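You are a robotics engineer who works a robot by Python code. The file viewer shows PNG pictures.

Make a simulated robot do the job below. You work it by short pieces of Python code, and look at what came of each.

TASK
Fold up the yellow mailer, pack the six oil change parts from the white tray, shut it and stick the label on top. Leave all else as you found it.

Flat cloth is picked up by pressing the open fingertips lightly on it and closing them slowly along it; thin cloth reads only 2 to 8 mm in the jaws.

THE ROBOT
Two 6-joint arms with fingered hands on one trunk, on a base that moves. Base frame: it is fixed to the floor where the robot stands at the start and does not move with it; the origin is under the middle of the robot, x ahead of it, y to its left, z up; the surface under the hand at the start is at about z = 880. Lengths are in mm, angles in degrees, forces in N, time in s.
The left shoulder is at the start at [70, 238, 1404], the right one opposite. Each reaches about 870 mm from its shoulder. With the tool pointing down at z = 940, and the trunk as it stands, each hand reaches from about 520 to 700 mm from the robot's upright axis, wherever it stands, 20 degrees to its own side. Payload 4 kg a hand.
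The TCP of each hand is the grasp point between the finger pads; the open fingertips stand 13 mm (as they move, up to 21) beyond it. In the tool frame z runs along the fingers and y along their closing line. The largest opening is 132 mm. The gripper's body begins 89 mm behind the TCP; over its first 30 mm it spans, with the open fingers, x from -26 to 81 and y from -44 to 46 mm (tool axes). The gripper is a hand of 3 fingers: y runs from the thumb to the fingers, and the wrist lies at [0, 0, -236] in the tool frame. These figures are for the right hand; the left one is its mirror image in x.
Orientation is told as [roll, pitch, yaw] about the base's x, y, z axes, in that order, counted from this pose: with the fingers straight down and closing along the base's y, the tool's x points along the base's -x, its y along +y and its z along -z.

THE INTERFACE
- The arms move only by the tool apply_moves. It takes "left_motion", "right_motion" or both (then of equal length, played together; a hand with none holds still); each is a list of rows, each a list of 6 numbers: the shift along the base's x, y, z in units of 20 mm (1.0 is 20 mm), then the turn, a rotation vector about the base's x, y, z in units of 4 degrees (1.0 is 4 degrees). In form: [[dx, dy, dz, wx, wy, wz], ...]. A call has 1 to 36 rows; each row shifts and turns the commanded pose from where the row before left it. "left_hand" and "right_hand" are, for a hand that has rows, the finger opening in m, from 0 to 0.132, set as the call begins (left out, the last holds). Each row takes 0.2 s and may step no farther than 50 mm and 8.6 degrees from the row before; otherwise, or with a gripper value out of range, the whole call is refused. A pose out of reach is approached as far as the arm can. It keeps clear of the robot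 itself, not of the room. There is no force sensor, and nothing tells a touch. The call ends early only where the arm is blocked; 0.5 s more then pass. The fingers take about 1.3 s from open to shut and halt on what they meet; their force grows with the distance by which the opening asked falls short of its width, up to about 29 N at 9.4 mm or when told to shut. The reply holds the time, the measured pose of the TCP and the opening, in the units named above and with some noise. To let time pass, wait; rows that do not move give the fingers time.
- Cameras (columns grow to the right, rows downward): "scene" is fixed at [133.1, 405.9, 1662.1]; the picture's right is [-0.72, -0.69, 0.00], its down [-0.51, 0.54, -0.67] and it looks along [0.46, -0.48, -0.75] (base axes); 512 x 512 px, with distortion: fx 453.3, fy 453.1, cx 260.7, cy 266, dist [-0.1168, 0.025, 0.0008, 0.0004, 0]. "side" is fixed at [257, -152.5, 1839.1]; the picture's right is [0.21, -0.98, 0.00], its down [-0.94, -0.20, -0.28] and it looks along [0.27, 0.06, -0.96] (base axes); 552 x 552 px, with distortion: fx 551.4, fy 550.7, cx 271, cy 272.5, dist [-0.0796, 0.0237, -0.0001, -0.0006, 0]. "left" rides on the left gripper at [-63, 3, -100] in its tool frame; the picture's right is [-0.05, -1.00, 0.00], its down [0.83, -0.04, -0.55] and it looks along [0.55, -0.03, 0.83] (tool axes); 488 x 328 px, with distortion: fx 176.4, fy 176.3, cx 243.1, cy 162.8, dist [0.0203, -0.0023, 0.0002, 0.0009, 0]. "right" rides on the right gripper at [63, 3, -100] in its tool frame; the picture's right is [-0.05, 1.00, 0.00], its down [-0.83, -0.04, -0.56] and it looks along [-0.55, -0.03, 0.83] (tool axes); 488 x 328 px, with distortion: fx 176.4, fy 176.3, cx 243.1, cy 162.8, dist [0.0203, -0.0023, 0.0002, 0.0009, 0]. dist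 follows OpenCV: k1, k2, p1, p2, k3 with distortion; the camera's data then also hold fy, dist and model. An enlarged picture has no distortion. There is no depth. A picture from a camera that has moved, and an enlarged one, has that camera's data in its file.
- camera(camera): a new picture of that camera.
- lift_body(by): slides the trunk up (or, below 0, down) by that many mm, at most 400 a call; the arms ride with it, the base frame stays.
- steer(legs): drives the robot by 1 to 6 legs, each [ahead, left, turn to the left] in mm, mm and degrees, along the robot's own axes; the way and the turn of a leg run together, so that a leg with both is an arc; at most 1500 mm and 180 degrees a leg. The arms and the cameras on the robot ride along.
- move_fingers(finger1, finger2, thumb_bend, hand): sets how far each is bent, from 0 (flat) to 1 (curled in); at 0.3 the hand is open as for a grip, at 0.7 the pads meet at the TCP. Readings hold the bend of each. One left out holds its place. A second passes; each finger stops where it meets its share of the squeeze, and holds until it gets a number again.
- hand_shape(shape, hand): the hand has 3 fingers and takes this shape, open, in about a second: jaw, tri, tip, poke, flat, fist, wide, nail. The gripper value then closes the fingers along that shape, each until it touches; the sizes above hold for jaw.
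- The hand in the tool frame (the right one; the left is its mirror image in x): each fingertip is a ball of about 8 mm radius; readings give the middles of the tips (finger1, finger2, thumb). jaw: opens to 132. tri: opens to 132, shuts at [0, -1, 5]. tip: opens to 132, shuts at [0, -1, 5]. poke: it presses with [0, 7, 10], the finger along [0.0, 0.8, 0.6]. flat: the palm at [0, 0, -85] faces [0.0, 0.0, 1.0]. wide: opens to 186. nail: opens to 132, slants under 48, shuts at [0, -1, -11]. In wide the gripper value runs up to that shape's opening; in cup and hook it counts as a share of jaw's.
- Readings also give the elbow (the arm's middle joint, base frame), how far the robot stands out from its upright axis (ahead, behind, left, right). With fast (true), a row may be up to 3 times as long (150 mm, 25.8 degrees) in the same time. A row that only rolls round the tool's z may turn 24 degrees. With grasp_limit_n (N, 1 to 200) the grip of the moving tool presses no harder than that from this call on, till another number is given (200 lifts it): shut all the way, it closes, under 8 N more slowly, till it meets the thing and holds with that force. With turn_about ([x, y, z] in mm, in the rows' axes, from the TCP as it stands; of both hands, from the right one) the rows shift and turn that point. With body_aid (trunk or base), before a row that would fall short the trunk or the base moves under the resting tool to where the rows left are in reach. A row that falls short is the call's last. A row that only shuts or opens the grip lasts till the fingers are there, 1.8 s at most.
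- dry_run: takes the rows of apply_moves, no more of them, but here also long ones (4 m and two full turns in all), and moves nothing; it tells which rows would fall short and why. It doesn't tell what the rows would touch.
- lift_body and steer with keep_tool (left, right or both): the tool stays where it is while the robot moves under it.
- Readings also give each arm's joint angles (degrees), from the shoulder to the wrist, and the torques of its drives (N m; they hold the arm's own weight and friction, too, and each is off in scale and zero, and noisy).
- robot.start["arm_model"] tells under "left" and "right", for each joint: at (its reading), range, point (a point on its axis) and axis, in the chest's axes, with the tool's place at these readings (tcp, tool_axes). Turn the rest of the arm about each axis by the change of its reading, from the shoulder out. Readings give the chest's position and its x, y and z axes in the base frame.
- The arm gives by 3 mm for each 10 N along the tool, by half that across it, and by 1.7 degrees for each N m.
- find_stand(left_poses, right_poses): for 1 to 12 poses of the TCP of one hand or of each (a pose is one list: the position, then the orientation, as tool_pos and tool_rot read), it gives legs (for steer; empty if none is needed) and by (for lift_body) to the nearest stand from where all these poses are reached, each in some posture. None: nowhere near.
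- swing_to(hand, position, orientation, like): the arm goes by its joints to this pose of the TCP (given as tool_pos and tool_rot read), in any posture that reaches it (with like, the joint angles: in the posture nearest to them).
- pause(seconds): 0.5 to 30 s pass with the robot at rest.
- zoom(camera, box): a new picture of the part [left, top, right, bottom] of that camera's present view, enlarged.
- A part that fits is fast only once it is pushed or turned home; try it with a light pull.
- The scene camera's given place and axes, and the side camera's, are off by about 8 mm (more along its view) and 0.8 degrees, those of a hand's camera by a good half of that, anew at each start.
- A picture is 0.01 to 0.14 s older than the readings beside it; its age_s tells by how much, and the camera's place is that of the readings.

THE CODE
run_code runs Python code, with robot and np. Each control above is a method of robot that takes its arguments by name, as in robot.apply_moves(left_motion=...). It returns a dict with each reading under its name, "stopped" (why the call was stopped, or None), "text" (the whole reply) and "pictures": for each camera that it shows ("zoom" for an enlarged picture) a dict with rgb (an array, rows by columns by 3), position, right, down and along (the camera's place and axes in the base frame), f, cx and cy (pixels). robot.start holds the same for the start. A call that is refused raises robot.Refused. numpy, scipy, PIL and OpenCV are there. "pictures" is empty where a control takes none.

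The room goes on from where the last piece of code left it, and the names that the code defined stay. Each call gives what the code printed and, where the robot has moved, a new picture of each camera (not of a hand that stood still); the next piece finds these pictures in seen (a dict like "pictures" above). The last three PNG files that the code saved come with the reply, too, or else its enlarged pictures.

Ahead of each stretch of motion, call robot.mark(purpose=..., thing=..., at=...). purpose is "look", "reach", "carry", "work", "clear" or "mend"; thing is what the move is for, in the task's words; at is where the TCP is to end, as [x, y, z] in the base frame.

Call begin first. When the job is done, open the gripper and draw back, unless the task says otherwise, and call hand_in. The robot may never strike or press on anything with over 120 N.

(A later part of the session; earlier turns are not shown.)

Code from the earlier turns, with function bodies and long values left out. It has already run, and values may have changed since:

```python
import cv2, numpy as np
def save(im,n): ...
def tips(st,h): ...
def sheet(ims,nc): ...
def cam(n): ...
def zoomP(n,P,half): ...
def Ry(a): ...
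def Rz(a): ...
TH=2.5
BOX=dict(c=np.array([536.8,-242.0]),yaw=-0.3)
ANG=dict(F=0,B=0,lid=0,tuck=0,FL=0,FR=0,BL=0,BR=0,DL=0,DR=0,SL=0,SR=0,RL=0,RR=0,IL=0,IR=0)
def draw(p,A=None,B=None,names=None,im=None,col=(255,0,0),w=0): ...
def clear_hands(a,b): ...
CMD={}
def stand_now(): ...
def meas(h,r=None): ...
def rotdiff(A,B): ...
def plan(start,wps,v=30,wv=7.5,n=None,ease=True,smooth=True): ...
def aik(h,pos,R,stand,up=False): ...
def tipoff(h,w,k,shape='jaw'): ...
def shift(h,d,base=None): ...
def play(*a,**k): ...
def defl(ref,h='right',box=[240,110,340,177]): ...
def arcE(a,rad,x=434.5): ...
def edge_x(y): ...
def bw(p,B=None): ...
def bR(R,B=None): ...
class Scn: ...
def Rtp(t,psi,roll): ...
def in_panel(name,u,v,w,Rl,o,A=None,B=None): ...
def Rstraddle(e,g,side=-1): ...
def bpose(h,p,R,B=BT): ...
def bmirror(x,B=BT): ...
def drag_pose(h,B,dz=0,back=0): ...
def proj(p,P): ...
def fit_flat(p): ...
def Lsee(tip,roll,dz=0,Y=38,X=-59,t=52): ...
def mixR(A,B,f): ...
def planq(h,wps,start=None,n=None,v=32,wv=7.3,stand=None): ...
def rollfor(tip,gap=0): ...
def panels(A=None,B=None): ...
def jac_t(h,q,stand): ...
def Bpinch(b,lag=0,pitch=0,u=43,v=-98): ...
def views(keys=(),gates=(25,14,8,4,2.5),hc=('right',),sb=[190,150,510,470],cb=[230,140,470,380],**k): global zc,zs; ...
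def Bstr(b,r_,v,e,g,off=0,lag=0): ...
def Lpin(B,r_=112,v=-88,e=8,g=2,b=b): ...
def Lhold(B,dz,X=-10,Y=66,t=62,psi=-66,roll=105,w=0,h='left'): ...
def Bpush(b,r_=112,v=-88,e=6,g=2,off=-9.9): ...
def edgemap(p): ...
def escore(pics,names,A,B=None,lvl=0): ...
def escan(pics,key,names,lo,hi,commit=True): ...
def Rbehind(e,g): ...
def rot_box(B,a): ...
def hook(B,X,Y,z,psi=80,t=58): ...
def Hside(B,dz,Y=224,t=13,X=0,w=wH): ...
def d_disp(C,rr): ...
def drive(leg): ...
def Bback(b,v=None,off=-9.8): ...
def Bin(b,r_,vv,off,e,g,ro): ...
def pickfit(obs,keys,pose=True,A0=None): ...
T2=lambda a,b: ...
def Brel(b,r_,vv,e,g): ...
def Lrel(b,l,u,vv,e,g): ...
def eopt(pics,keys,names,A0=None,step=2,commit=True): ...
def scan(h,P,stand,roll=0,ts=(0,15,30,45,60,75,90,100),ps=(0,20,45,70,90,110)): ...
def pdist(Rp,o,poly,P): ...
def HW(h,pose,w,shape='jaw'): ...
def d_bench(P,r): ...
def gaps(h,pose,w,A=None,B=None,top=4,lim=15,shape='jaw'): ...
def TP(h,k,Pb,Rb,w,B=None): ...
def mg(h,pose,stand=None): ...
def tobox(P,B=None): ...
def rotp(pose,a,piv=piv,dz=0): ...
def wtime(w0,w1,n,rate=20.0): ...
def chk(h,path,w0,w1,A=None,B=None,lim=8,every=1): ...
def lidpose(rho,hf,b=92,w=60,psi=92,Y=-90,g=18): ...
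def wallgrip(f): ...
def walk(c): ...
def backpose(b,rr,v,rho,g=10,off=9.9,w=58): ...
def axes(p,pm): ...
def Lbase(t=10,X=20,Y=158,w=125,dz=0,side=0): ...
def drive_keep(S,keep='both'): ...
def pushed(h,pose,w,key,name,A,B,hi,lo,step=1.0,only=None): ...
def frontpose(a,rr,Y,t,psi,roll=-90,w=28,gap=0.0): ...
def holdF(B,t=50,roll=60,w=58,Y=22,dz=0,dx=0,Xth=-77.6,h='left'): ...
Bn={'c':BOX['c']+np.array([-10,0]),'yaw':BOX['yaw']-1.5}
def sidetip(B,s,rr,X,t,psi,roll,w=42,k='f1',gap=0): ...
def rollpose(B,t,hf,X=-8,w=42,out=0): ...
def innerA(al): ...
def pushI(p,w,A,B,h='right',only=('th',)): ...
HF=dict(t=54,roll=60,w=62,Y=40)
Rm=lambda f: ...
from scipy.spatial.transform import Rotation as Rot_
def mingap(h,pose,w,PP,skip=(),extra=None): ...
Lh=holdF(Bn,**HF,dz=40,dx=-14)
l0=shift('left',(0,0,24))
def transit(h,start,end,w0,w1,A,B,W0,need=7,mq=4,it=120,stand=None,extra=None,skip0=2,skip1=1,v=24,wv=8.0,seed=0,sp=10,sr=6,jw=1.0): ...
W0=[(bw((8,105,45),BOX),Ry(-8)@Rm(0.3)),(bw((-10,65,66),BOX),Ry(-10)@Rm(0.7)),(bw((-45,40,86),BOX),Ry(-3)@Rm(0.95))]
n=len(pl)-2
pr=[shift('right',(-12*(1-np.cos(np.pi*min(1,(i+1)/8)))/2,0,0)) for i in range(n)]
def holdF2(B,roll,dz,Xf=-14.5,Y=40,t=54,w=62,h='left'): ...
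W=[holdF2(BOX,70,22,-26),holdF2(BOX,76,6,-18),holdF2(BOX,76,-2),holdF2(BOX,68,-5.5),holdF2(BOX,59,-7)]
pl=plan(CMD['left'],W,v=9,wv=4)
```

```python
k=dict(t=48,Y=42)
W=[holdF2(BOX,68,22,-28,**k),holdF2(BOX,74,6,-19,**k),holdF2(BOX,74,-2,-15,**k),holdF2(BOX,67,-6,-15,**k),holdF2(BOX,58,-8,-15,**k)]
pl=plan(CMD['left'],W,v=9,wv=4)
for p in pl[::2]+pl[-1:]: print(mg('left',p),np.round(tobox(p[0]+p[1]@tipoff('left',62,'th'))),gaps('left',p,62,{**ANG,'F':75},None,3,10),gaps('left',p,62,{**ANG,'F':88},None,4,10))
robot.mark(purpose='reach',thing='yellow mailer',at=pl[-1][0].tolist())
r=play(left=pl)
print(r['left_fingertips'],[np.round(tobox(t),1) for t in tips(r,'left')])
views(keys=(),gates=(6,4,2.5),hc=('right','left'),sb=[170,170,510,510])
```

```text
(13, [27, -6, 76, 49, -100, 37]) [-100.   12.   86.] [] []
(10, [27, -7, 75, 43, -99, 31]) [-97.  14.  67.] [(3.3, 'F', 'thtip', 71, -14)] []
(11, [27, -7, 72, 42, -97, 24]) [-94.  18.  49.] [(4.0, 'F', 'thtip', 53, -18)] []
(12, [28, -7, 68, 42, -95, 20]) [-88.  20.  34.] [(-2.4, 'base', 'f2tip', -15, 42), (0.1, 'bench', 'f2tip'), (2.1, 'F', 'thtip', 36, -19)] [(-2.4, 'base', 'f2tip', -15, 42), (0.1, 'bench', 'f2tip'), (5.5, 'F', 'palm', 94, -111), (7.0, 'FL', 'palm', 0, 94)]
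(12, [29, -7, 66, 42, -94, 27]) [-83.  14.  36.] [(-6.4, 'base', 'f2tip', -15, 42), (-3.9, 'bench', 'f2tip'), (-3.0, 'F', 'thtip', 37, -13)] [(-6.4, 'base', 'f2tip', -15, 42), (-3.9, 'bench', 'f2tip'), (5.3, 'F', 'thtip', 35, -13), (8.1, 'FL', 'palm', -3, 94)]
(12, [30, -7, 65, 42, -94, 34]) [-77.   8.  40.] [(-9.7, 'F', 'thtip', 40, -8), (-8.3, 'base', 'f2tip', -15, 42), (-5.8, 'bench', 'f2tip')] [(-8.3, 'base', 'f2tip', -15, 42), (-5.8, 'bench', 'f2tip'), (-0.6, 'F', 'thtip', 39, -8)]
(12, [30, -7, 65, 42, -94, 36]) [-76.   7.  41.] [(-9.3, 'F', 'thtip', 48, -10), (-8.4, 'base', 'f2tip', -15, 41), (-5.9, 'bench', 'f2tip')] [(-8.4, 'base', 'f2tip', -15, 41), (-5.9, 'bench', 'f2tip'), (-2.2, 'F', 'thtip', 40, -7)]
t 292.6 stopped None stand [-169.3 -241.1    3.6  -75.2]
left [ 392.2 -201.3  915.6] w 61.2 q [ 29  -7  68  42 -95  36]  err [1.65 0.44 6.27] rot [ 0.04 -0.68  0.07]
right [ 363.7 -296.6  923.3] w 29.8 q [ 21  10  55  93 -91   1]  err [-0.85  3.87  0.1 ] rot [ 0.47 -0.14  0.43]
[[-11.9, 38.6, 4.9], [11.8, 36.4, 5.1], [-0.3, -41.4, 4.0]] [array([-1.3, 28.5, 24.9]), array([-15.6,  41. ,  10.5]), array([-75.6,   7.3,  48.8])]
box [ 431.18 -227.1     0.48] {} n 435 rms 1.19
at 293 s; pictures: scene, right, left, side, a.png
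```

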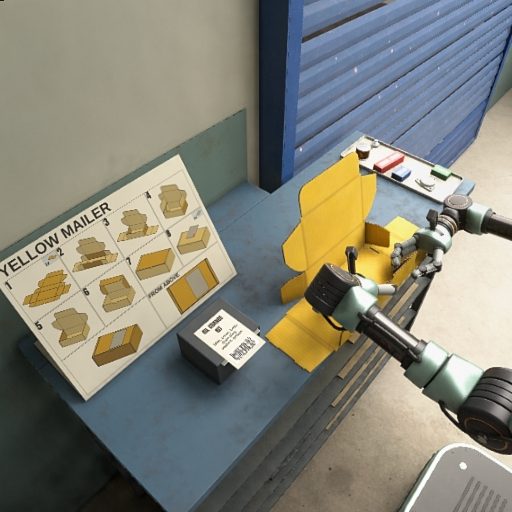

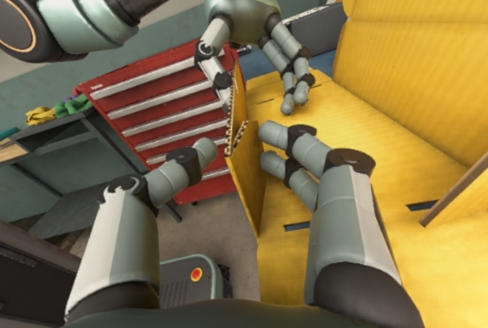

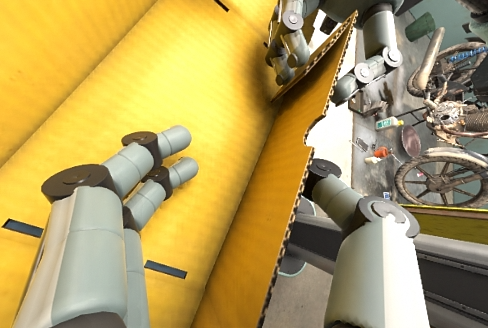

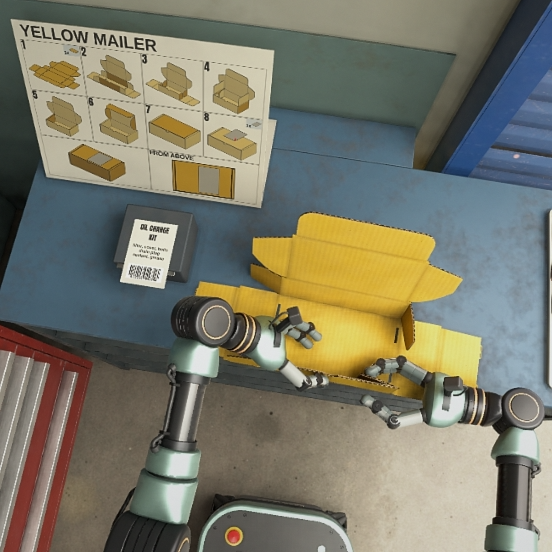

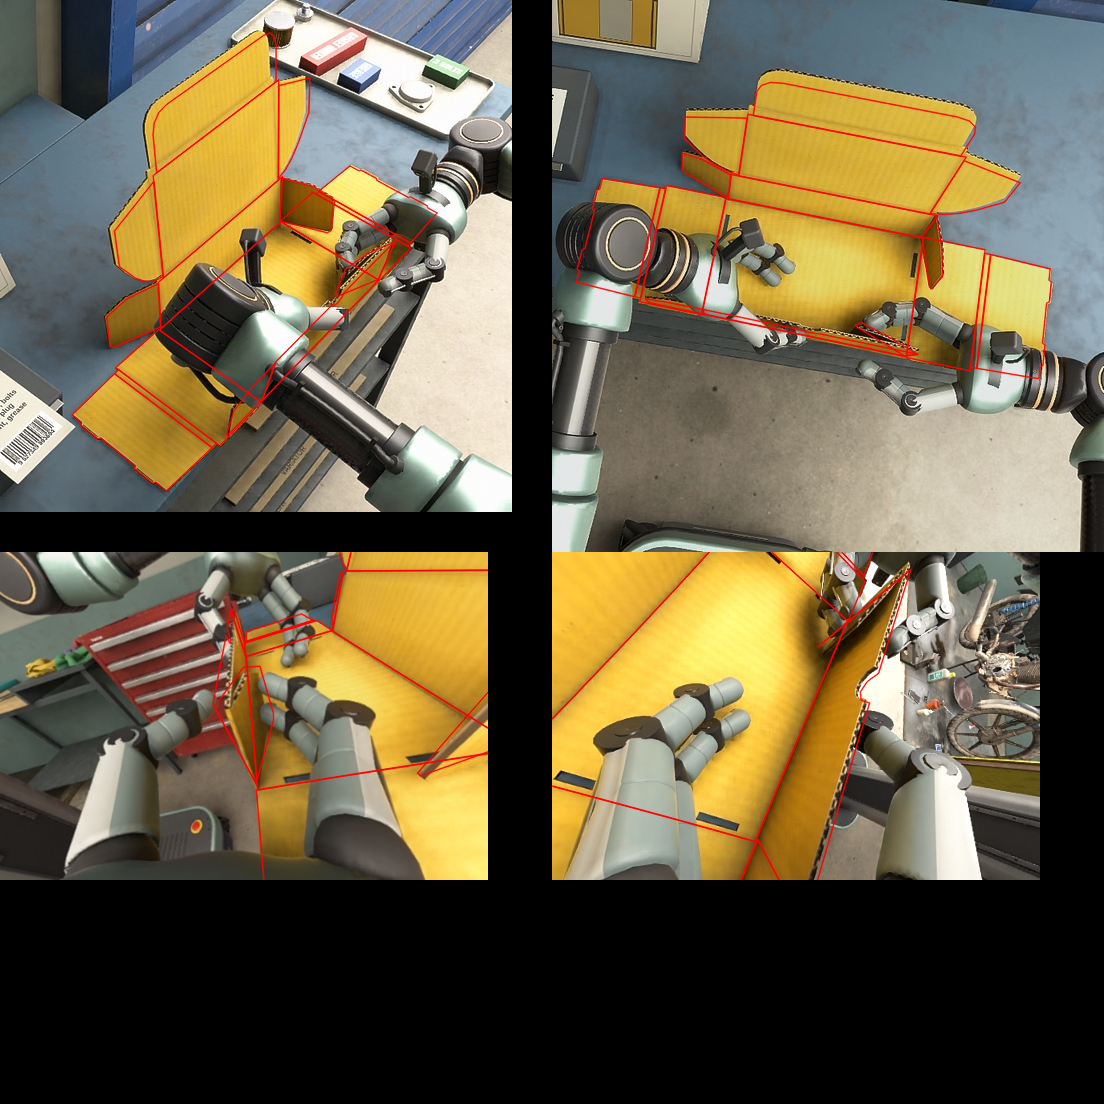

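```python
ANG.update(F=91,FR=172)
views(keys=('B','lid','BL','DR','DL'),gates=(14,8,4,2.5),hc=(),sb=[170,170,510,510])
za=zoomP('side',bw((70,-100,40),BOX),45); zb=zoomP('scene',bw((70,-100,40),BOX),45); zd=zoomP('side',bw((70,120,40),BOX),45)
save(sheet([draw(za),draw(zb),draw(zd)],3),'a.png')
```

```text
box [ 430.12 -227.2     0.41] {'B': (77.9, 2), 'lid': (-3.0, 8), 'BL': (-21.9, 73), 'DR': (1.6, 96), 'DL': (0.9, 86)} n 746 rms 0.99
at 293 s; pictures: a.png
```

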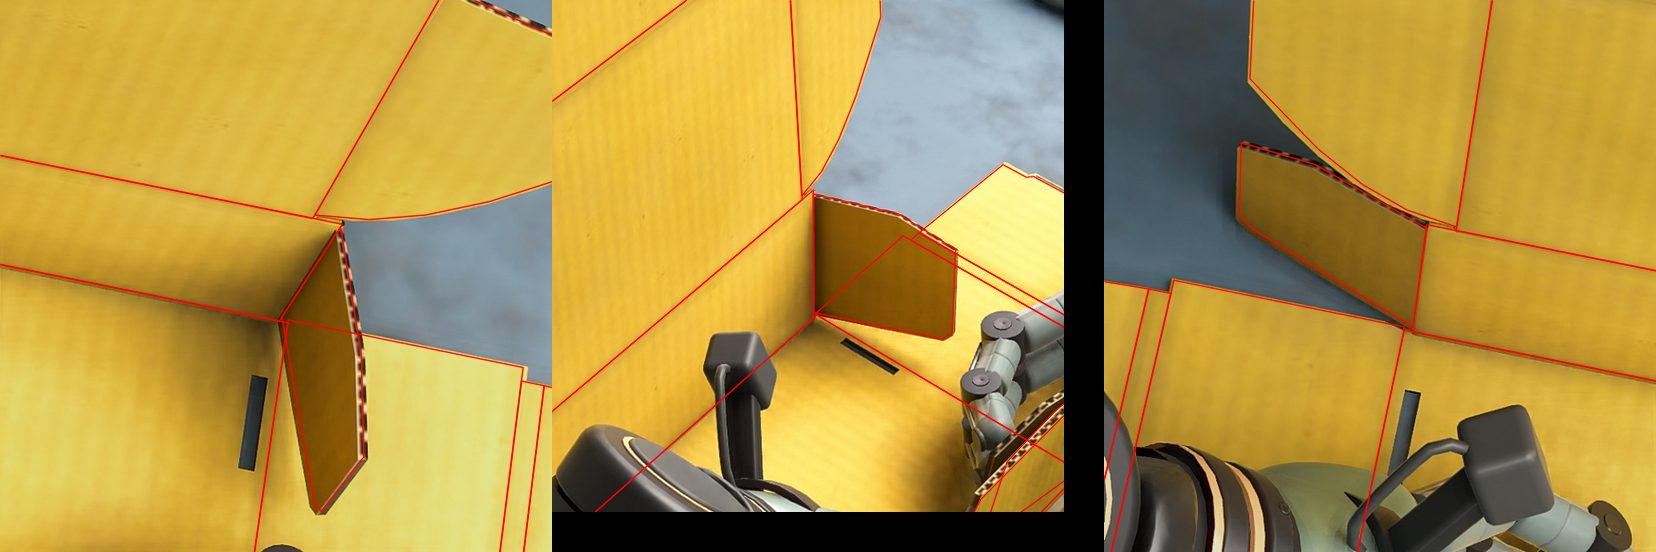

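```python
BOX.update(c=np.array([431.0,-227.2]),yaw=0.42); ANG.update(B=78.5,lid=-3.3,BR=76,DR=0,DL=0)
out=[TP('right',None,(-64,-100,42),Rtp(84,90,-76),28),TP('right',None,(-62,-128,44),Rtp(84,90,-76),28)]
pa=plan(CMD['right'],out+[TP('right',None,(-58,-140,52),Rtp(84,90,-74),28)],v=14)
for p in pa: print(np.round(tobox(p[0])),pushed('right',p,28,'FR','FR',ANG,BOX,178,0,only=('f1','f2')),gaps('right',p,28,{**ANG,'FR':85},None,3,10))
def earpress(X,h,roll=-62): return TP('right',None,(X,-92,h),Rtp(88,90,roll),42)
for X,h in ((-14,122),(-16,114),(-22,110),(-28,106),(-32,103),(-34,101)):
    p=earpress(X,h); print(X,h,mg('right',p),pushed('right',p,42,'B','BR',ANG,BOX,100,60,step=0.5),gaps('right',p,42,{**ANG,'FR':85},None,3,20),clear_hands(('left',*meas('left'),62),('right',*p,42)))
```

```text
[-66. -79.  43.] (166.0, 'f2tip', 38, -24) [(-11.3, 'FR', 'f1', 44, -47), (8.8, 'F', 'f2tip', 24, 75)]
[-65. -90.  42.] (158.0, 'f2tip', 29, -23) [(-10.5, 'FR', 'f2', 37, -22), (9.6, 'base', 'f2', -29, -105), (9.9, 'SR', 'f2', 22, -24)]
[ -64. -102.   42.] (143.0, 'f2tip', 22, -23) [(-11.5, 'FR', 'f1', 43, -44), (9.5, 'SR', 'f2', 3, -28), (9.9, 'base', 'f2', -28, -116)]
[ -63. -114.   42.] (116.0, 'f2tip', 19, -24) [(-8.9, 'FR', 'f1tip', 32, -46), (9.3, 'F', 'thtip', 45, 108)]
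[ -62. -126.   44.] (90.0, 'f1tip', 28, -48) [(-2.9, 'FR', 'f1tip', 28, -48)]
[ -60. -136.   48.] (73.0, 'f1tip', 34, -52) [(6.8, 'FR', 'f1tip', 32, -52)]
[ -58. -140.   52.] (67.0, 'f1tip', 39, -56) []
-14 122 (18, [32, 12, 50, 98, -94, 20]) None [(12.9, 'BR', 'f2', 62, 78)] ('th-thtip', 114.7)
-16 114 (16, [32, 12, 48, 97, -94, 19]) None [(5.9, 'BR', 'f2', 62, 70)] ('th-thtip', 110.0)
-22 110 (18, [31, 12, 50, 98, -94, 19]) None [(4.0, 'BR', 'f2', 67, 65)] ('th-thtip', 106.3)
-28 106 (19, [29, 12, 51, 98, -94, 19]) None [(3.4, 'BR', 'f2', 73, 60), (13.9, 'FR', 'f2', 72, -74)] ('th-thtip', 102.9)
-32 103 (20, [29, 12, 52, 98, -94, 19]) None [(4.6, 'BR', 'f2', 77, 56), (9.4, 'FR', 'f2', 68, -71)] ('th-thtip', 100.7)
-34 101 (20, [28, 12, 52, 98, -94, 19]) None [(5.6, 'BR', 'f2', 78, 53), (6.7, 'FR', 'f2', 66, -69)] ('th-thtip', 99.4)
at 293 s; pictures: none, as the robot has not moved
```

```python
for X,h in ((0,122),(-2,114),(-6,109),(-11,104),(-16,100),(-19,97)):
    p=earpress(X,h); print(X,h,mg('right',p),pushed('right',p,42,'B','BR',ANG,BOX,100,60,step=0.5),gaps('right',p,42,{**ANG,'FR':85},None,3,20))
An={**ANG,'FR':85,'B':82}
SP=[(0,50,-59,103,53,-85,42,'f1',6),(12,50,-58,100,55,-85),(35,50,-56,96,62,-85),(60,51,-52,92,72,-80),(80,52,-42,90,84,-66),(88,53,-22,90,90,-38),(89.5,52,0,90,90,-12)]
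WS=[sidetip(BOX,*x) for x in SP]
for x,p in zip(SP,WS): print(x,mg('right',p),gaps('right',p,42,{**An,'SR':x[0]},BOX,4,14))
```

```text
0 122 (12, [36, 12, 43, 96, -95, 18]) None [(8.9, 'BR', 'f2', 49, 81)]
-2 114 (11, [37, 11, 41, 96, -95, 16]) (70.5, 'f2', 58, 65) [(1.8, 'BR', 'f2', 49, 72)]
-6 109 (11, [36, 11, 41, 96, -95, 16]) (89.0, 'f2', 39, 75) [(-1.9, 'BR', 'f2', 52, 67)]
-11 104 (12, [35, 11, 42, 97, -95, 15]) (97.0, 'f2', 34, 75) [(-5.1, 'BR', 'f2', 56, 61)]
-16 100 (13, [33, 12, 44, 97, -95, 16]) (100.0, 'f2', 36, 74) [(-6.8, 'BR', 'f2', 60, 56), (17.3, 'FR', 'f2', 84, -68)]
-19 97 (13, [33, 12, 44, 97, -95, 15]) (100.0, 'f2', 39, 71) [(-7.7, 'BR', 'f2', 62, 52), (13.1, 'FR', 'f2', 81, -65)]
(0, 50, -59, 103, 53, -85, 42, 'f1', 6) (14, [6, 11, 45, 134, -75, -41]) [(1.4, 'bench', 'f2'), (6.0, 'SR', 'f1tip', 49, -59), (9.9, 'RR', 'f1', 4, -56), (10.0, 'IR', 'f1', -2, -56)]
(12, 50, -58, 100, 55, -85) (24, [2, 13, 56, 130, -71, -33]) [(-0.0, 'SR', 'f1tip', 50, -58), (0.7, 'bench', 'f2'), (6.9, 'RR', 'f1tip', -4, -56), (8.2, 'IR', 'f1', -3, -55)]
(35, 50, -56, 96, 62, -85) (31, [2, 16, 62, 123, -72, -23]) [(-2.9, 'bench', 'f2'), (0.0, 'SR', 'f1tip', 50, -56), (10.6, 'RR', 'f1tip', -13, -54)]
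(60, 51, -52, 92, 72, -80) (33, [7, 17, 64, 114, -78, -9]) [(0.0, 'SR', 'f1tip', 51, -52), (3.3, 'bench', 'f2'), (11.1, 'RR', 'f1tip', -18, -52)]
(80, 52, -42, 90, 84, -66) (23, [17, 17, 55, 106, -90, 8]) [(0.0, 'SR', 'f1tip', 52, -42), (9.0, 'FR', 'f2tip', 16, -27), (9.1, 'bench', 'f2'), (10.2, 'RR', 'f1tip', -17, -42)]
(88, 53, -22, 90, 90, -38) (11, [29, 15, 42, 101, -98, 34]) [(0.0, 'SR', 'f1tip', 52, -22), (0.2, 'IR', 'thtip', 16, -68), (0.5, 'FR', 'f1tip', 44, -53), (9.0, 'RR', 'thtip', 22, -68)]
(89.5, 52, 0, 90, 90, -12) (2, [40, 14, 25, 97, -100, 54]) [(-1.2, 'FR', 'f1tip', 66, -53), (-0.5, 'IR', 'thtip', 31, -24), (0.0, 'SR', 'f1tip', 52, 0), (2.2, 'BR', 'f1tip', 73, 37)]
at 293 s; pictures: none, as the robot has not moved
```

```python
for X,h in ((-14,116),(-15,108),(-17,105),(-19,103),(-21,101)):
    p=earpress(X,h); print(X,h,pushed('right',p,42,'B','BR',ANG,BOX,100,60,step=0.5),gaps('right',p,42,{**ANG,'FR':85},None,2,20))
SP=[(0,50,-58,102,53,-62,42,'f1',6),(12,50,-57,100,54,-62),(35,50,-57,97,56,-64),(60,51,-54,93,66,-64),(80,52,-44,90,78,-58),(88,53,-26,90,83,-36),(89.5,52,-4,90,84,-12)]
WS=[sidetip(BOX,*x) for x in SP]
for x,p in zip(SP,WS): print(x,mg('right',p),gaps('right',p,42,{**An,'SR':x[0],'FR':90,'BR':90},BOX,4,14))
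def rollpose(B,t,hf,psi=90,X=-12,w=42,out=0,h='right'):
    sg=1 if h=='right' else -1
    Rb=Rtp(t,psi*sg,0); o1=Rb@tipoff(h,w,'f1'); o2=Rb@tipoff(h,w,'f2'); o=(o1+o2)/2
    pos=np.array([X,0,hf])-o; pos[1]=-sg*(123.2+out)-sg*max(sg*o1[1],sg*o2[1])
    return (bw(pos,B),bR(Rb,B))
RO=[(86,52,85),(72,56,88),(55,57),(40,55),(27,52),(17,44),(13,30)]
WR=[rollpose(BOX,*x) for x in RO]
for x,p in zip(RO,WR):
    al,nm,u,A_=pushI(p,42,{**An,'FR':90,'BR':90},BOX)
    print(x,mg('right',p),al,nm,u,gaps('right',p,42,A_,BOX,4,14),clear_hands(('left',*meas('left'),62),('right',*p,42)))
```

```text
-14 116 None [(7.2, 'BR', 'f2', 61, 72)]
-15 108 (78.5, 'f2', 60, 64) [(-0.1, 'BR', 'f2', 60, 64)]
-17 105 (86.0, 'f2', 53, 68) [(-2.2, 'BR', 'f2', 61, 61), (19.7, 'FR', 'f2', 83, -73)]
-19 103 (90.0, 'f2', 50, 70) [(-3.3, 'BR', 'f2', 63, 58), (16.9, 'FR', 'f2', 81, -71)]
-21 101 (94.5, 'f2', 47, 71) [(-4.3, 'BR', 'f2', 65, 56), (14.1, 'FR', 'f2', 79, -69)]
(0, 50, -58, 102, 53, -62, 42, 'f1', 6) (21, [2, 12, 53, 133, -72, -14]) [(2.8, 'bench', 'f1'), (6.0, 'SR', 'f1tip', 49, -58), (13.2, 'RR', 'f1tip', -12, -57)]
(12, 50, -57, 100, 54, -62) (31, [-1, 13, 62, 130, -68, -8]) [(-0.0, 'SR', 'f1tip', 49, -57), (1.7, 'bench', 'f1'), (9.9, 'RR', 'f1tip', -13, -56)]
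(35, 50, -57, 97, 56, -64) (37, [-3, 15, 70, 126, -64, -3]) [(0.0, 'SR', 'f1tip', 50, -57), (6.6, 'bench', 'f1'), (11.9, 'RR', 'f1tip', -19, -57)]
(60, 51, -54, 93, 66, -64) (40, [1, 17, 72, 117, -70, 8]) [(-0.0, 'SR', 'f1tip', 51, -54), (6.6, 'bench', 'f2'), (11.1, 'RR', 'f1tip', -18, -54)]
(80, 52, -44, 90, 78, -58) (32, [11, 17, 65, 109, -82, 19]) [(0.0, 'SR', 'f1tip', 52, -44), (8.7, 'FR', 'f2tip', 9, -29), (9.7, 'bench', 'f2'), (10.2, 'RR', 'f1tip', -17, -44)]
(88, 53, -26, 90, 83, -36) (24, [20, 16, 56, 106, -89, 41]) [(-1.9, 'SR', 'f2tip', 38, -45), (-1.7, 'IR', 'thtip', 17, -70), (2.0, 'FR', 'f2tip', 20, -38), (9.2, 'RR', 'thtip', 24, -70)]
(89.5, 52, -4, 90, 84, -12) (14, [28, 15, 45, 103, -92, 63]) [(-3.0, 'IR', 'thtip', 31, -27), (-2.4, 'SR', 'f2tip', 46, -27), (0.5, 'FR', 'f2tip', 38, -47), (10.1, 'BR', 'f1tip', 77, 41)]
(86, 52, 85) (14, [31, 15, 45, 99, -92, 77]) 4.0 thtip 33 [(-0.4, 'IR', 'thtip', 33, -11), (0.1, 'SR', 'f2tip', 50, -23), (2.6, 'FR', 'f2tip', 41, -51), (8.5, 'BR', 'f1tip', 72, 40)] ('thtip-f2tip', 123.1)
(72, 56, 88) (23, [30, 15, 58, 85, -92, 88]) 25.0 thtip 34 [(-0.7, 'IR', 'thtip', 34, -11), (0.0, 'SR', 'f2tip', 54, -23), (2.6, 'FR', 'f2tip', 41, -55), (7.8, 'BR', 'f1tip', 73, 44)] ('thtip-f2tip', 123.2)
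(55, 57) (18, [31, 11, 69, 65, -96, 98]) 51.0 thtip 34 [(-0.3, 'IR', 'thtip', 34, -12), (0.0, 'SR', 'f1tip', 55, 0), (2.6, 'FR', 'f2tip', 41, -56), (7.1, 'RR', 'f1tip', -16, 0)] ('thtip-thtip', 111.4)
(40, 55) (13, [32, 6, 75, 46, -102, 102]) 76.0 thtip 34 [(-0.2, 'IR', 'thtip', 34, -12), (0.0, 'SR', 'f1tip', 53, 0), (2.6, 'FR', 'f2tip', 41, -54), (7.1, 'BR', 'f1tip', 73, 43)] ('thtip-thtip', 97.4)
(27, 52) (8, [33, -1, 77, 27, -107, 103]) 98.0 thtip 36 [(-0.1, 'IR', 'thtip', 36, -12), (0.1, 'SR', 'f1tip', 50, 0), (2.6, 'FR', 'f2tip', 41, -51), (6.8, 'BR', 'f1tip', 72, 41)] ('thtip-thtip', 86.8)
(17, 44) (7, [34, -7, 76, 12, -108, 101]) 119.0 thtip 40 [(-0.4, 'IR', 'thtip', 40, -11), (0.0, 'SR', 'f1tip', 42, 0), (2.6, 'FR', 'f2tip', 41, -43), (6.1, 'BR', 'f1tip', 71, 33)] ('thtip-th', 76.9)
(13, 30) (8, [34, -9, 74, 6, -106, 100]) 135.0 thtip 49 [(-0.9, 'IR', 'thtip', 49, -11), (0.0, 'SR', 'f1tip', 28, 0), (2.6, 'FR', 'f2tip', 41, -29), (5.0, 'BR', 'f1tip', 69, 19)] ('thtip-th', 69.6)
at 293 s; pictures: none, as the robot has not moved
```

```python
ER=np.array([1.0,-3.3,0.0])
def cor(W,e=None): 
    e=ER if e is None else e
    return [(p[0]+e,p[1]) for p in W]
SP=[(0,50,-60,102,48,-62,42,'f1',6),(12,50,-59,100,50,-62),(35,50,-57,97,55,-64),(60,51,-54,93,66,-64),(80,52,-44,90,78,-58),(88,53,-26,90,83,-36,42,'f1',2),(89.5,52,-4,90,84,-12,42,'f1',2.5)]
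WS=[sidetip(BOX,*x) for x in SP]
print(gaps('right',WS[0],42,An,BOX,3,14),gaps('right',WS[1],42,{**An,'SR':12},BOX,3,14))
pa=plan(CMD['right'],cor([TP('right',None,(-64,-100,42),Rtp(84,90,-76),28),TP('right',None,(-62,-128,44),Rtp(84,90,-76),28),TP('right',None,(-58,-141,52),Rtp(84,90,-74),28)]),v=15)
W=[TP('right',None,(-40,-146,92),Rtp(86,90,-68),42),TP('right',None,(-20,-125,119),Rtp(88,90,-63),42),earpress(-13,117),earpress(-15,108),earpress(-20,102)]
pb=plan(pa[-1],cor(W),v=18)
chk('right',[(p[0]-ER,p[1]) for p in pb],28,42,{**ANG,'FR':85},lim=10)
W=[earpress(-17,116),TP('right',None,(-55,-140,105),Rtp(90,80,-62),42),TP('right',None,(-105,-170,55),Rtp(96,62,-62),42),(WS[0][0]+np.array([-26,-12,8]),Rz(3)@WS[0][1]),(WS[0][0]+np.array([-12,-6,-3]),WS[0][1]),WS[0]]
pc=plan(pb[-1],cor(W),v=26)
chk('right',[(p[0]-ER,p[1]) for p in pc],42,42,An,lim=10)
```

```text
[(6.0, 'SR', 'f1tip', 49, -60), (6.7, 'bench', 'f1tip'), (13.2, 'RR', 'f1tip', -12, -60)] [(0.0, 'SR', 'f1tip', 50, -59), (5.3, 'bench', 'f1'), (9.9, 'RR', 'f1tip', -13, -59)]
0 [ -55 -143   60] 42 (16, [26, 17, 48, 98, -97, 2]) []
1 [ -49 -145   74] 42 (17, [27, 17, 49, 99, -97, 6]) []
2 [ -43 -146   87] 42 (17, [28, 18, 49, 100, -97, 9]) []
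3 [ -36 -145   99] 42 (17, [29, 17, 49, 100, -98, 12]) []
4 [ -27 -137  112] 42 (17, [31, 17, 49, 100, -97, 16]) []
5 [ -20 -126  119] 42 (17, [32, 16, 49, 100, -97, 18]) []
6 [ -16 -110  119] 42 (16, [32, 14, 48, 99, -96, 19]) []
7 [-13 -94 118] 42 (16, [33, 12, 48, 98, -95, 19]) [(8.6, 'BR', 'f2', 61, 74)]
8 [-15 -92 108] 42 (14, [33, 12, 46, 97, -95, 17]) [(-0.3, 'BR', 'f2', 60, 64)]
9 [-20 -92 102] 42 (15, [32, 12, 46, 97, -95, 17]) [(-3.8, 'BR', 'f2', 64, 57)]
0 [-17 -92 115] 42 (17, [32, 12, 49, 98, -94, 19]) [(8.2, 'BR', 'f2', 59, 74)]
1 [ -23 -101  115] 42 (23, [27, 13, 55, 100, -91, 21]) []
2 [ -40 -123  110] 42 (27, [20, 17, 63, 105, -88, 22]) []
3 [ -56 -141  104] 42 (31, [14, 20, 69, 110, -83, 22]) []
4 [ -73 -153   94] 42 (37, [7, 21, 74, 115, -77, 19]) []
5 [ -90 -164   79] 42 (42, [1, 22, 77, 121, -72, 14]) []
6 [-103 -170   61] 42 (38, [-4, 22, 77, 125, -68, 8]) []
7 [-108 -169   41] 42 (35, [-6, 19, 75, 129, -67, 2]) [(9.2, 'SR', 'f2', 81, -83), (9.5, 'IR', 'f2', 5, -83), (9.9, 'RR', 'f2', 11, -83)]
8 [-112 -164   17] 42 (31, [-6, 16, 69, 132, -67, -6]) [(6.5, 'IR', 'f1', 10, -80), (7.9, 'SR', 'f1tip', 71, -82), (9.0, 'RR', 'f1', 17, -80)]
9 [-113 -158   -4] 42 (28, [-5, 13, 63, 136, -68, -13]) [(9.2, 'SR', 'f1tip', 60, -85)]
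10 [ -97 -151  -15] 42 (27, [-3, 11, 58, 137, -67, -17]) [(9.1, 'SR', 'f1tip', 54, -69)]
11 [ -87 -146  -12] 42 (26, [-1, 10, 58, 136, -66, -16]) [(6.0, 'SR', 'f1tip', 49, -60), (6.7, 'bench', 'f1tip')]
at 293 s; pictures: none, as the robot has not moved
```

```python
W=[earpress(-17,116),TP('right',None,(-58,-140,105),Rtp(90,80,-62),42),TP('right',None,(-113,-170,55),Rtp(96,62,-62),42),(WS[0][0]+np.array([-32,-12,6]),Rz(3)@WS[0][1]),(WS[0][0]+np.array([-13,-6,-4]),WS[0][1]),WS[0]]
pc=plan(pb[-1],cor(W),v=25)
robot.mark(purpose='clear',thing='yellow mailer ear',at=pa[-1][0].tolist())
r=play(right=pa,quiet=True)
robot.mark(purpose='work',thing='yellow mailer back wall',at=pb[-1][0].tolist())
r=play(right=pb,rw=42)
zb=zoomP('scene',bw((60,-100,70),BOX),70)
robot.mark(purpose='reach',thing='yellow mailer side wall',at=pc[-1][0].tolist())
r=play(right=pc)
ANG.update(FR=85,B=82)
views(keys=('B','lid'),gates=(10,6,4,2.5),hc=('right','left'),sb=[170,170,510,510])
za=zoomP('side',bw((0,-110,40),BOX),65)
save(sheet([draw(za),draw(zb,{**ANG,'B':90})],2),'b.png')
```

```text
t 298.9 stopped None stand [-169.3 -241.1    3.6  -75.2]
left [ 389.1 -201.3  917.9] w 61.6 q [ 29  -7  68  42 -95  37]  err [-1.45  0.44  8.57] rot [ 0.03 -0.37  0.08]
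right [ 413.3 -318.2  981.7] w 42.5 q [ 31  12  47  98 -94  17]  err [ 0.63  4.44 -0.5 ] rot [ 0.37 -0.24  0.09]
t 302.0 stopped None stand [-169.3 -241.1    3.6  -75.2]
left [ 389.3 -201.4  917.8] w 62.1 q [ 29  -7  68  42 -95  37]  err [-1.25  0.34  8.47] rot [ 0.03 -0.37  0.08]
right [ 344.1 -372.8  867.7] w 42.7 q [ -1  10  57 136 -67 -17]  err [-1.69  4.23 -0.08] rot [ 0.26 -0.68  0.28]
box [ 430.21 -227.55    0.38] {'B': (81.6, 2), 'lid': (-3.2, 10)} n 770 rms 1.0
at 302 s; pictures: scene, right, side, a.png, b.png
```

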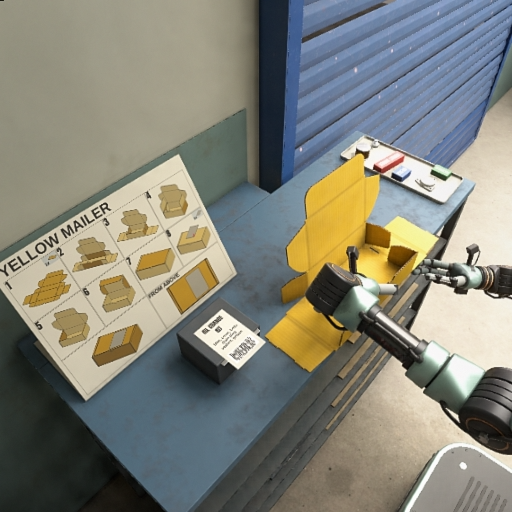

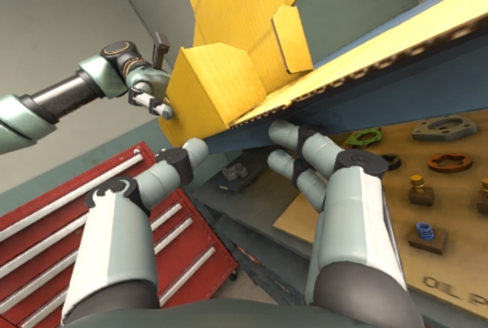

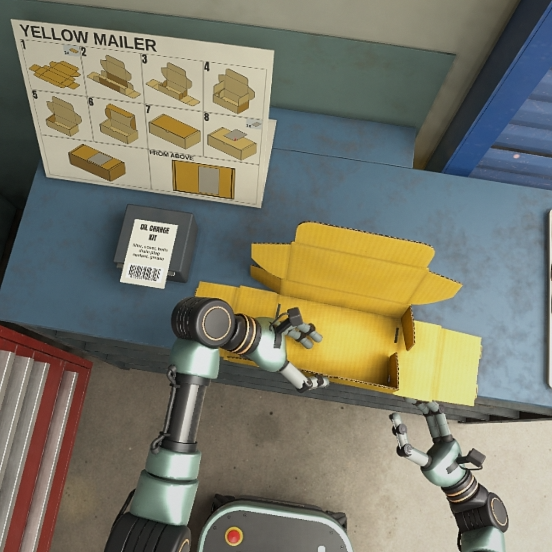

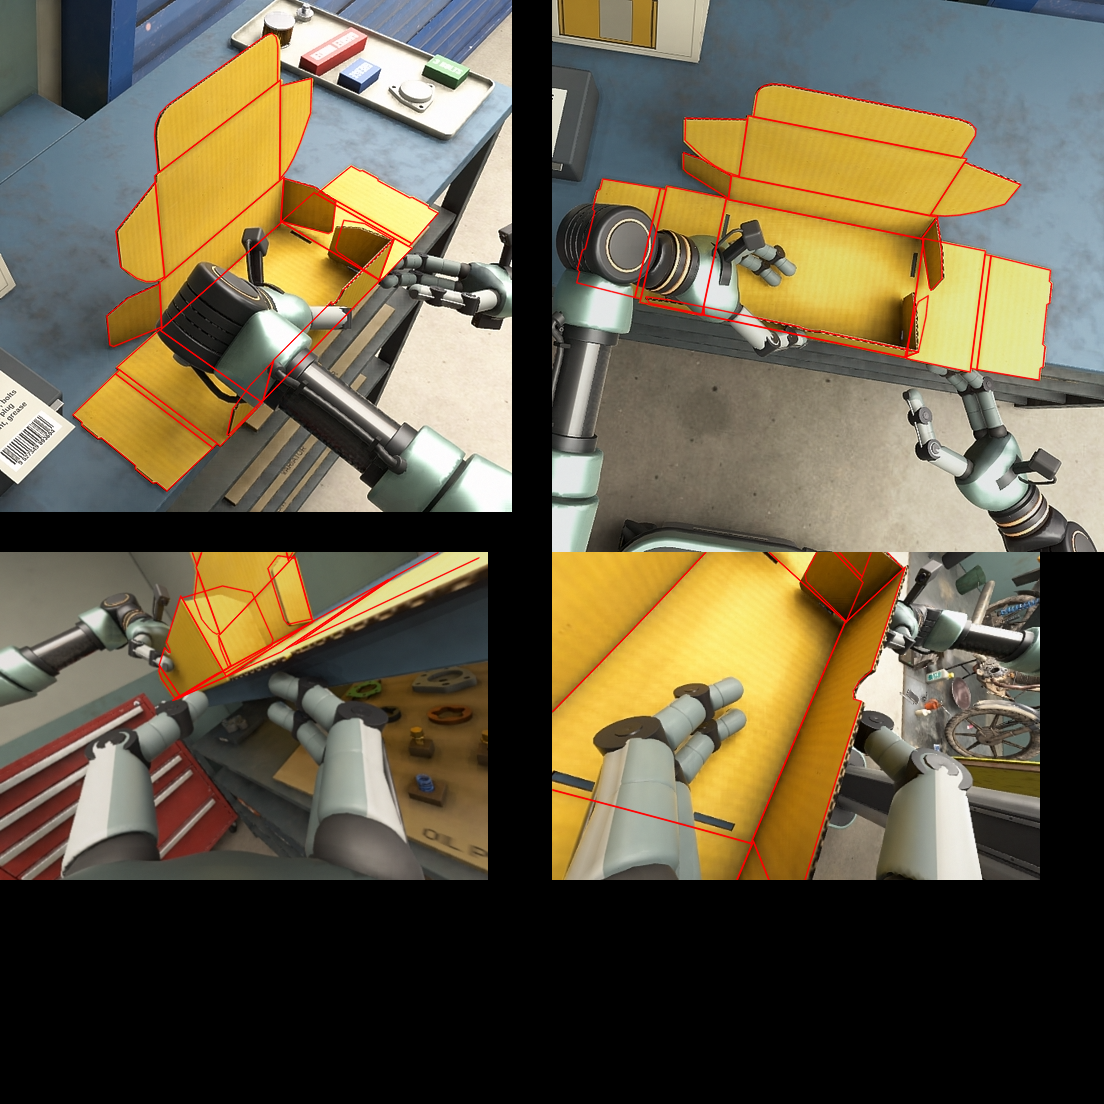

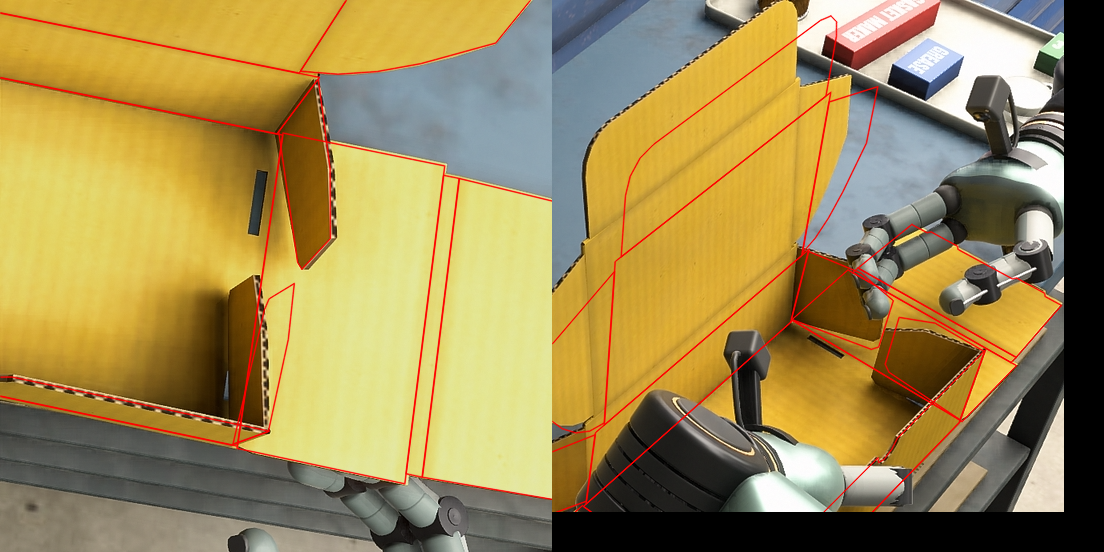

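```python
BOX.update(c=np.array([430.8,-227.4]),yaw=0.4); ANG.update(FR=100)
SP=[(12,50,-58,100,50,-62),(35,50,-56,97,55,-64),(60,51,-53,93,66,-64),(80,52,-44,90,78,-58),(88,53,-26,90,83,-36,42,'f1',2),(89.5,52,-4,90,84,-12,42,'f1',2.5)]
WS=cor([sidetip(BOX,*x) for x in SP],np.array([1.3,-3.8,0]))
p=plan(CMD['right'],WS[:3],v=10,wv=5)
robot.mark(purpose='work',thing='yellow mailer side wall',at=p[-1][0].tolist())
r=play(right=p)
ANG.update(SR=57)
views(keys=('SR',),gates=(20,10,6,4,2.5),hc=('right','left'),sb=[170,170,510,510],commit=False)
```

```text
t 304.0 stopped None stand [-169.3 -241.2    3.6  -75.3]
left [ 388.9 -201.7  918.9] w 62.1 q [ 29  -7  68  42 -95  37]  err [-1.65  0.04  9.57] rot [ 0.08 -0.43  0.14]
right [ 348.5 -367.5  922.2] w 42.6 q [  1  17  72 118 -70   7]  err [-0.38  3.09 -0.42] rot [ 0.2  -0.42  0.12]
box [ 433.23 -226.84    1.24] {'SR': (59.5, 23)} n 445 rms 0.96
at 304 s; pictures: scene, right, side, a.png
```

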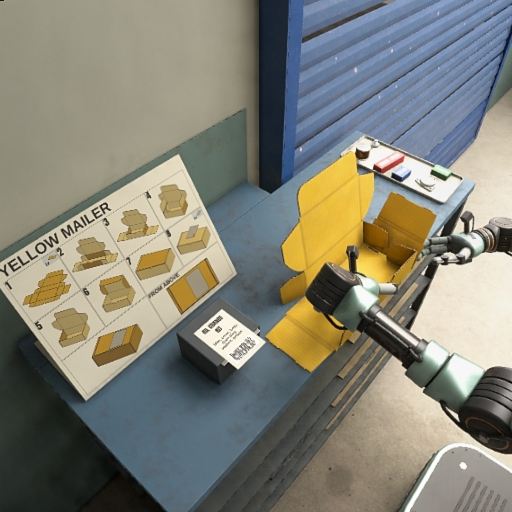

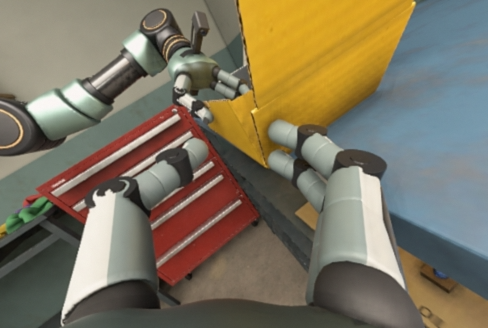

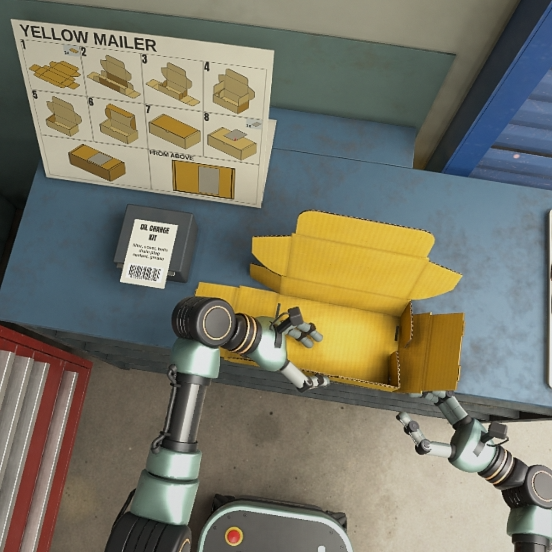

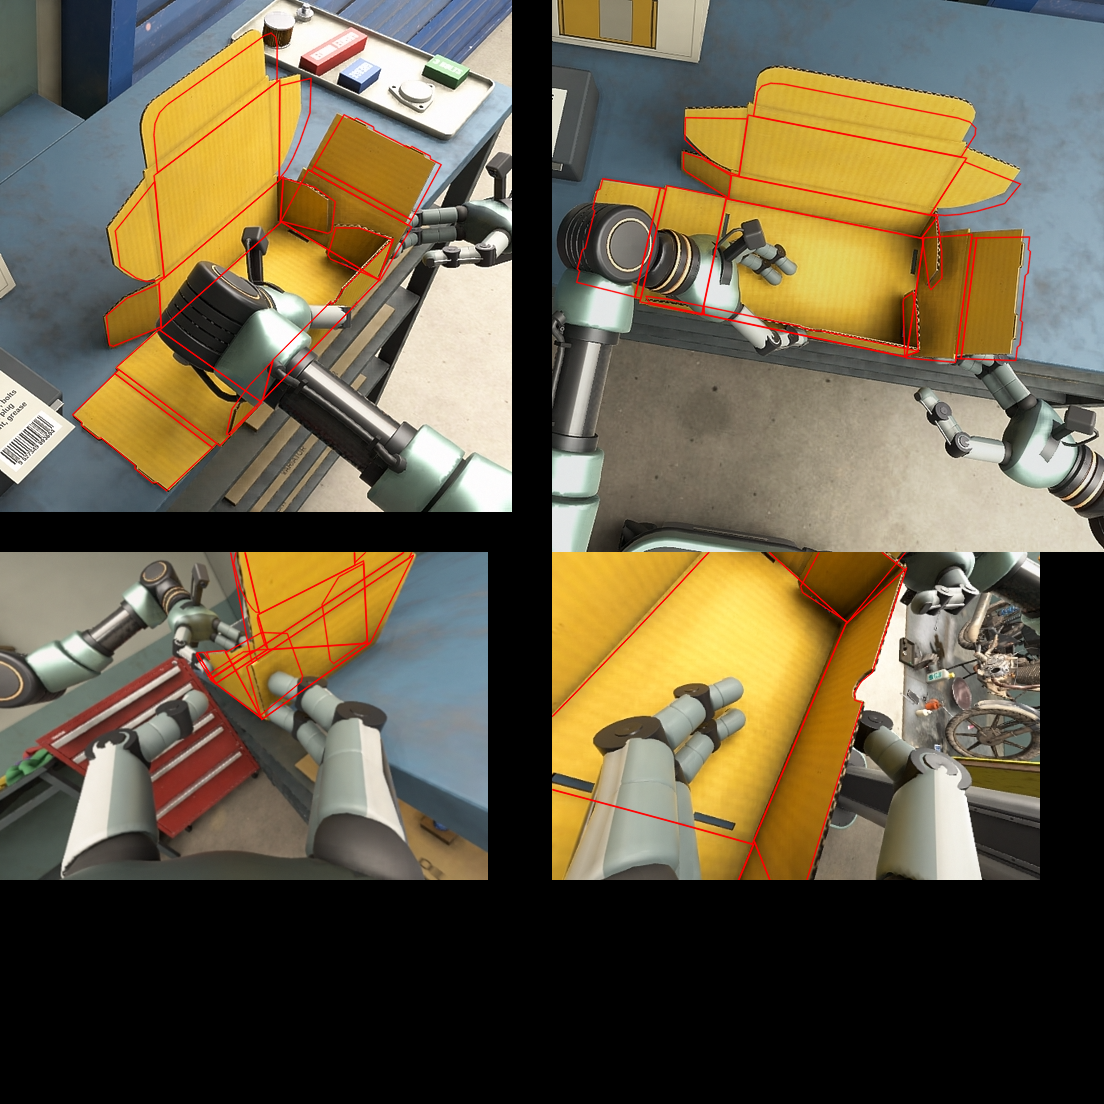

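```python
BOX.update(c=np.array([431.8,-227.0]),yaw=0.9)
SP=[(80,52,-44,90,78,-58),(88,53,-26,90,83,-36,42,'f1',2),(89.5,52,-4,90,84,-12,42,'f1',2.5)]
E2=np.array([1.0,-3.3,0])
WS=cor([sidetip(BOX,*x) for x in SP]+[rollpose(BOX,87,52,85)],E2)
p=plan(CMD['right'],WS,v=12,wv=6.5)
robot.mark(purpose='work',thing='yellow mailer side wall',at=p[-1][0].tolist())
r=play(right=p)
ANG.update(SR=89,RR=3,B=77,BR=90)
views(keys=(),gates=(6,4,2.5),hc=('right','left'),sb=[280,200,490,410],cb=[290,140,470,320],commit=False)
print(r['right_fingertips'])
```

```text
t 307.3 stopped None stand [-169.2 -241.1    3.6  -76. ]
left [ 392.1 -200.4  915.5] w 47.7 q [ 29  -7  67  42 -95  36]  err [1.55 1.34 6.17] rot [ 0.03 -0.37  0.18]
right [ 424.  -357.1  961.7] w 42.5 q [ 30  15  44 100 -92  76]  err [ 1.48  0.85 -0.41] rot [ 0.08 -0.21 -0.4 ]
box [ 435.05 -222.88   -0.03] {} n 115 rms 1.25
[[12.3, 29.4, 6.1], [-12.4, 28.8, 4.7], [0.0, -30.0, 4.9]]
at 307 s; pictures: scene, right, left, side, a.png
```

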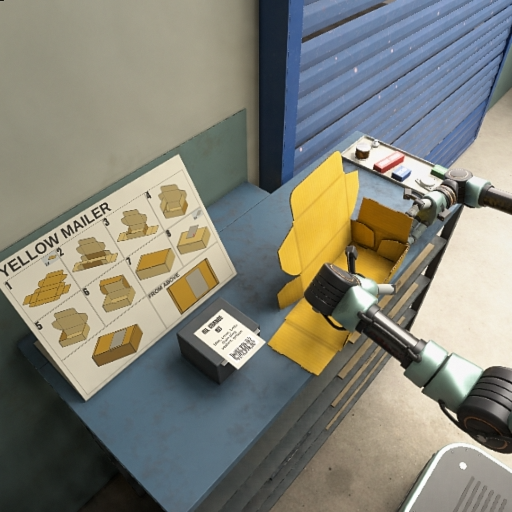

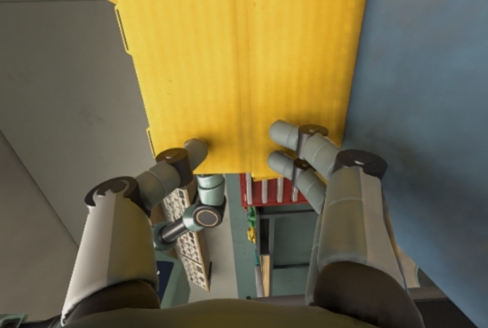

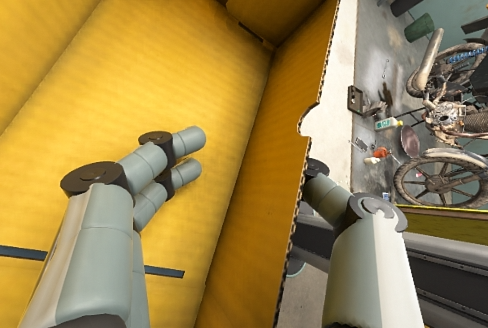

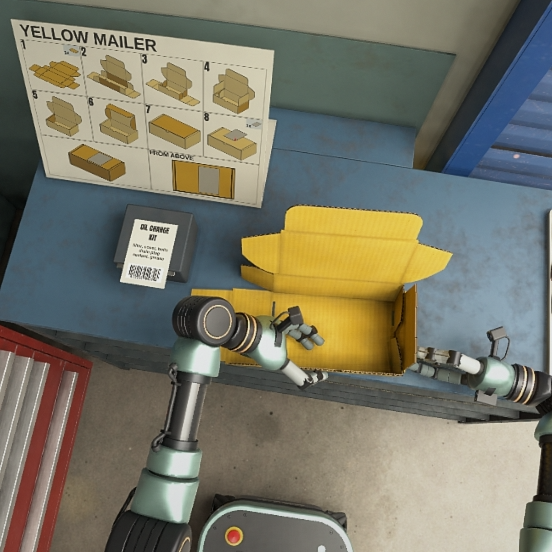

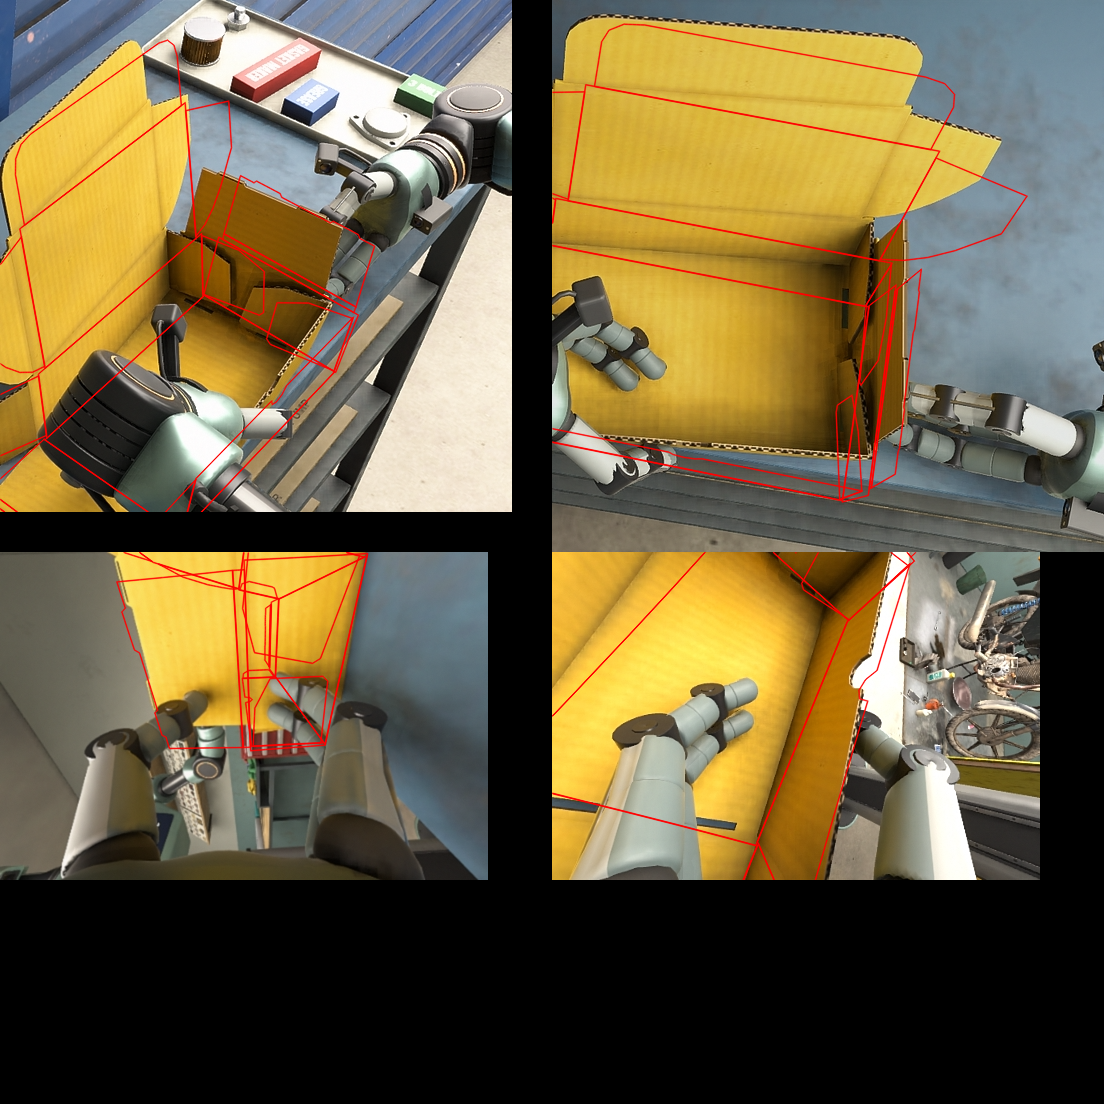

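```python
BOX.update(c=np.array([441.,-224.]),yaw=9)
views(keys=('B','lid'),gates=(25,14,8,4,2.5),hc=(),sb=[170,170,510,510])
za=zoomP('side',bw((0,-90,50),BOX),70); zb=zoomP('scene',bw((0,-90,60),BOX),62); zr=cam('right'); zl=cam('left')
save(sheet([draw(za),draw(zb),draw(zr),draw(zl)],2),'a.png')
print([np.round(tobox(t),1) for t in tips(r,'left')],[np.round(tobox(t),1) for t in tips(r,'right')],r['left_fingertips'],r['left_bend'])
```

```text
box [ 445.77 -222.14    7.6 ] {'B': (77.4, 5), 'lid': (-3.0, 10)} n 786 rms 0.97
[array([-18.6,  24.3,  27.3]), array([-26.3,  41.9,  12.5]), array([-78.9,  17.6,  44.5])] [array([ -26.3, -129. ,   51.9]), array([ -50.8, -125.2,   52.5]), array([ -38.2, -124.6,  111.2])] [[-12.0, 30.2, 5.8], [11.9, 33.4, 3.4], [0.1, -31.7, 4.5]] [0.57, 0.55, 0.56]
at 307 s; pictures: a.png
```

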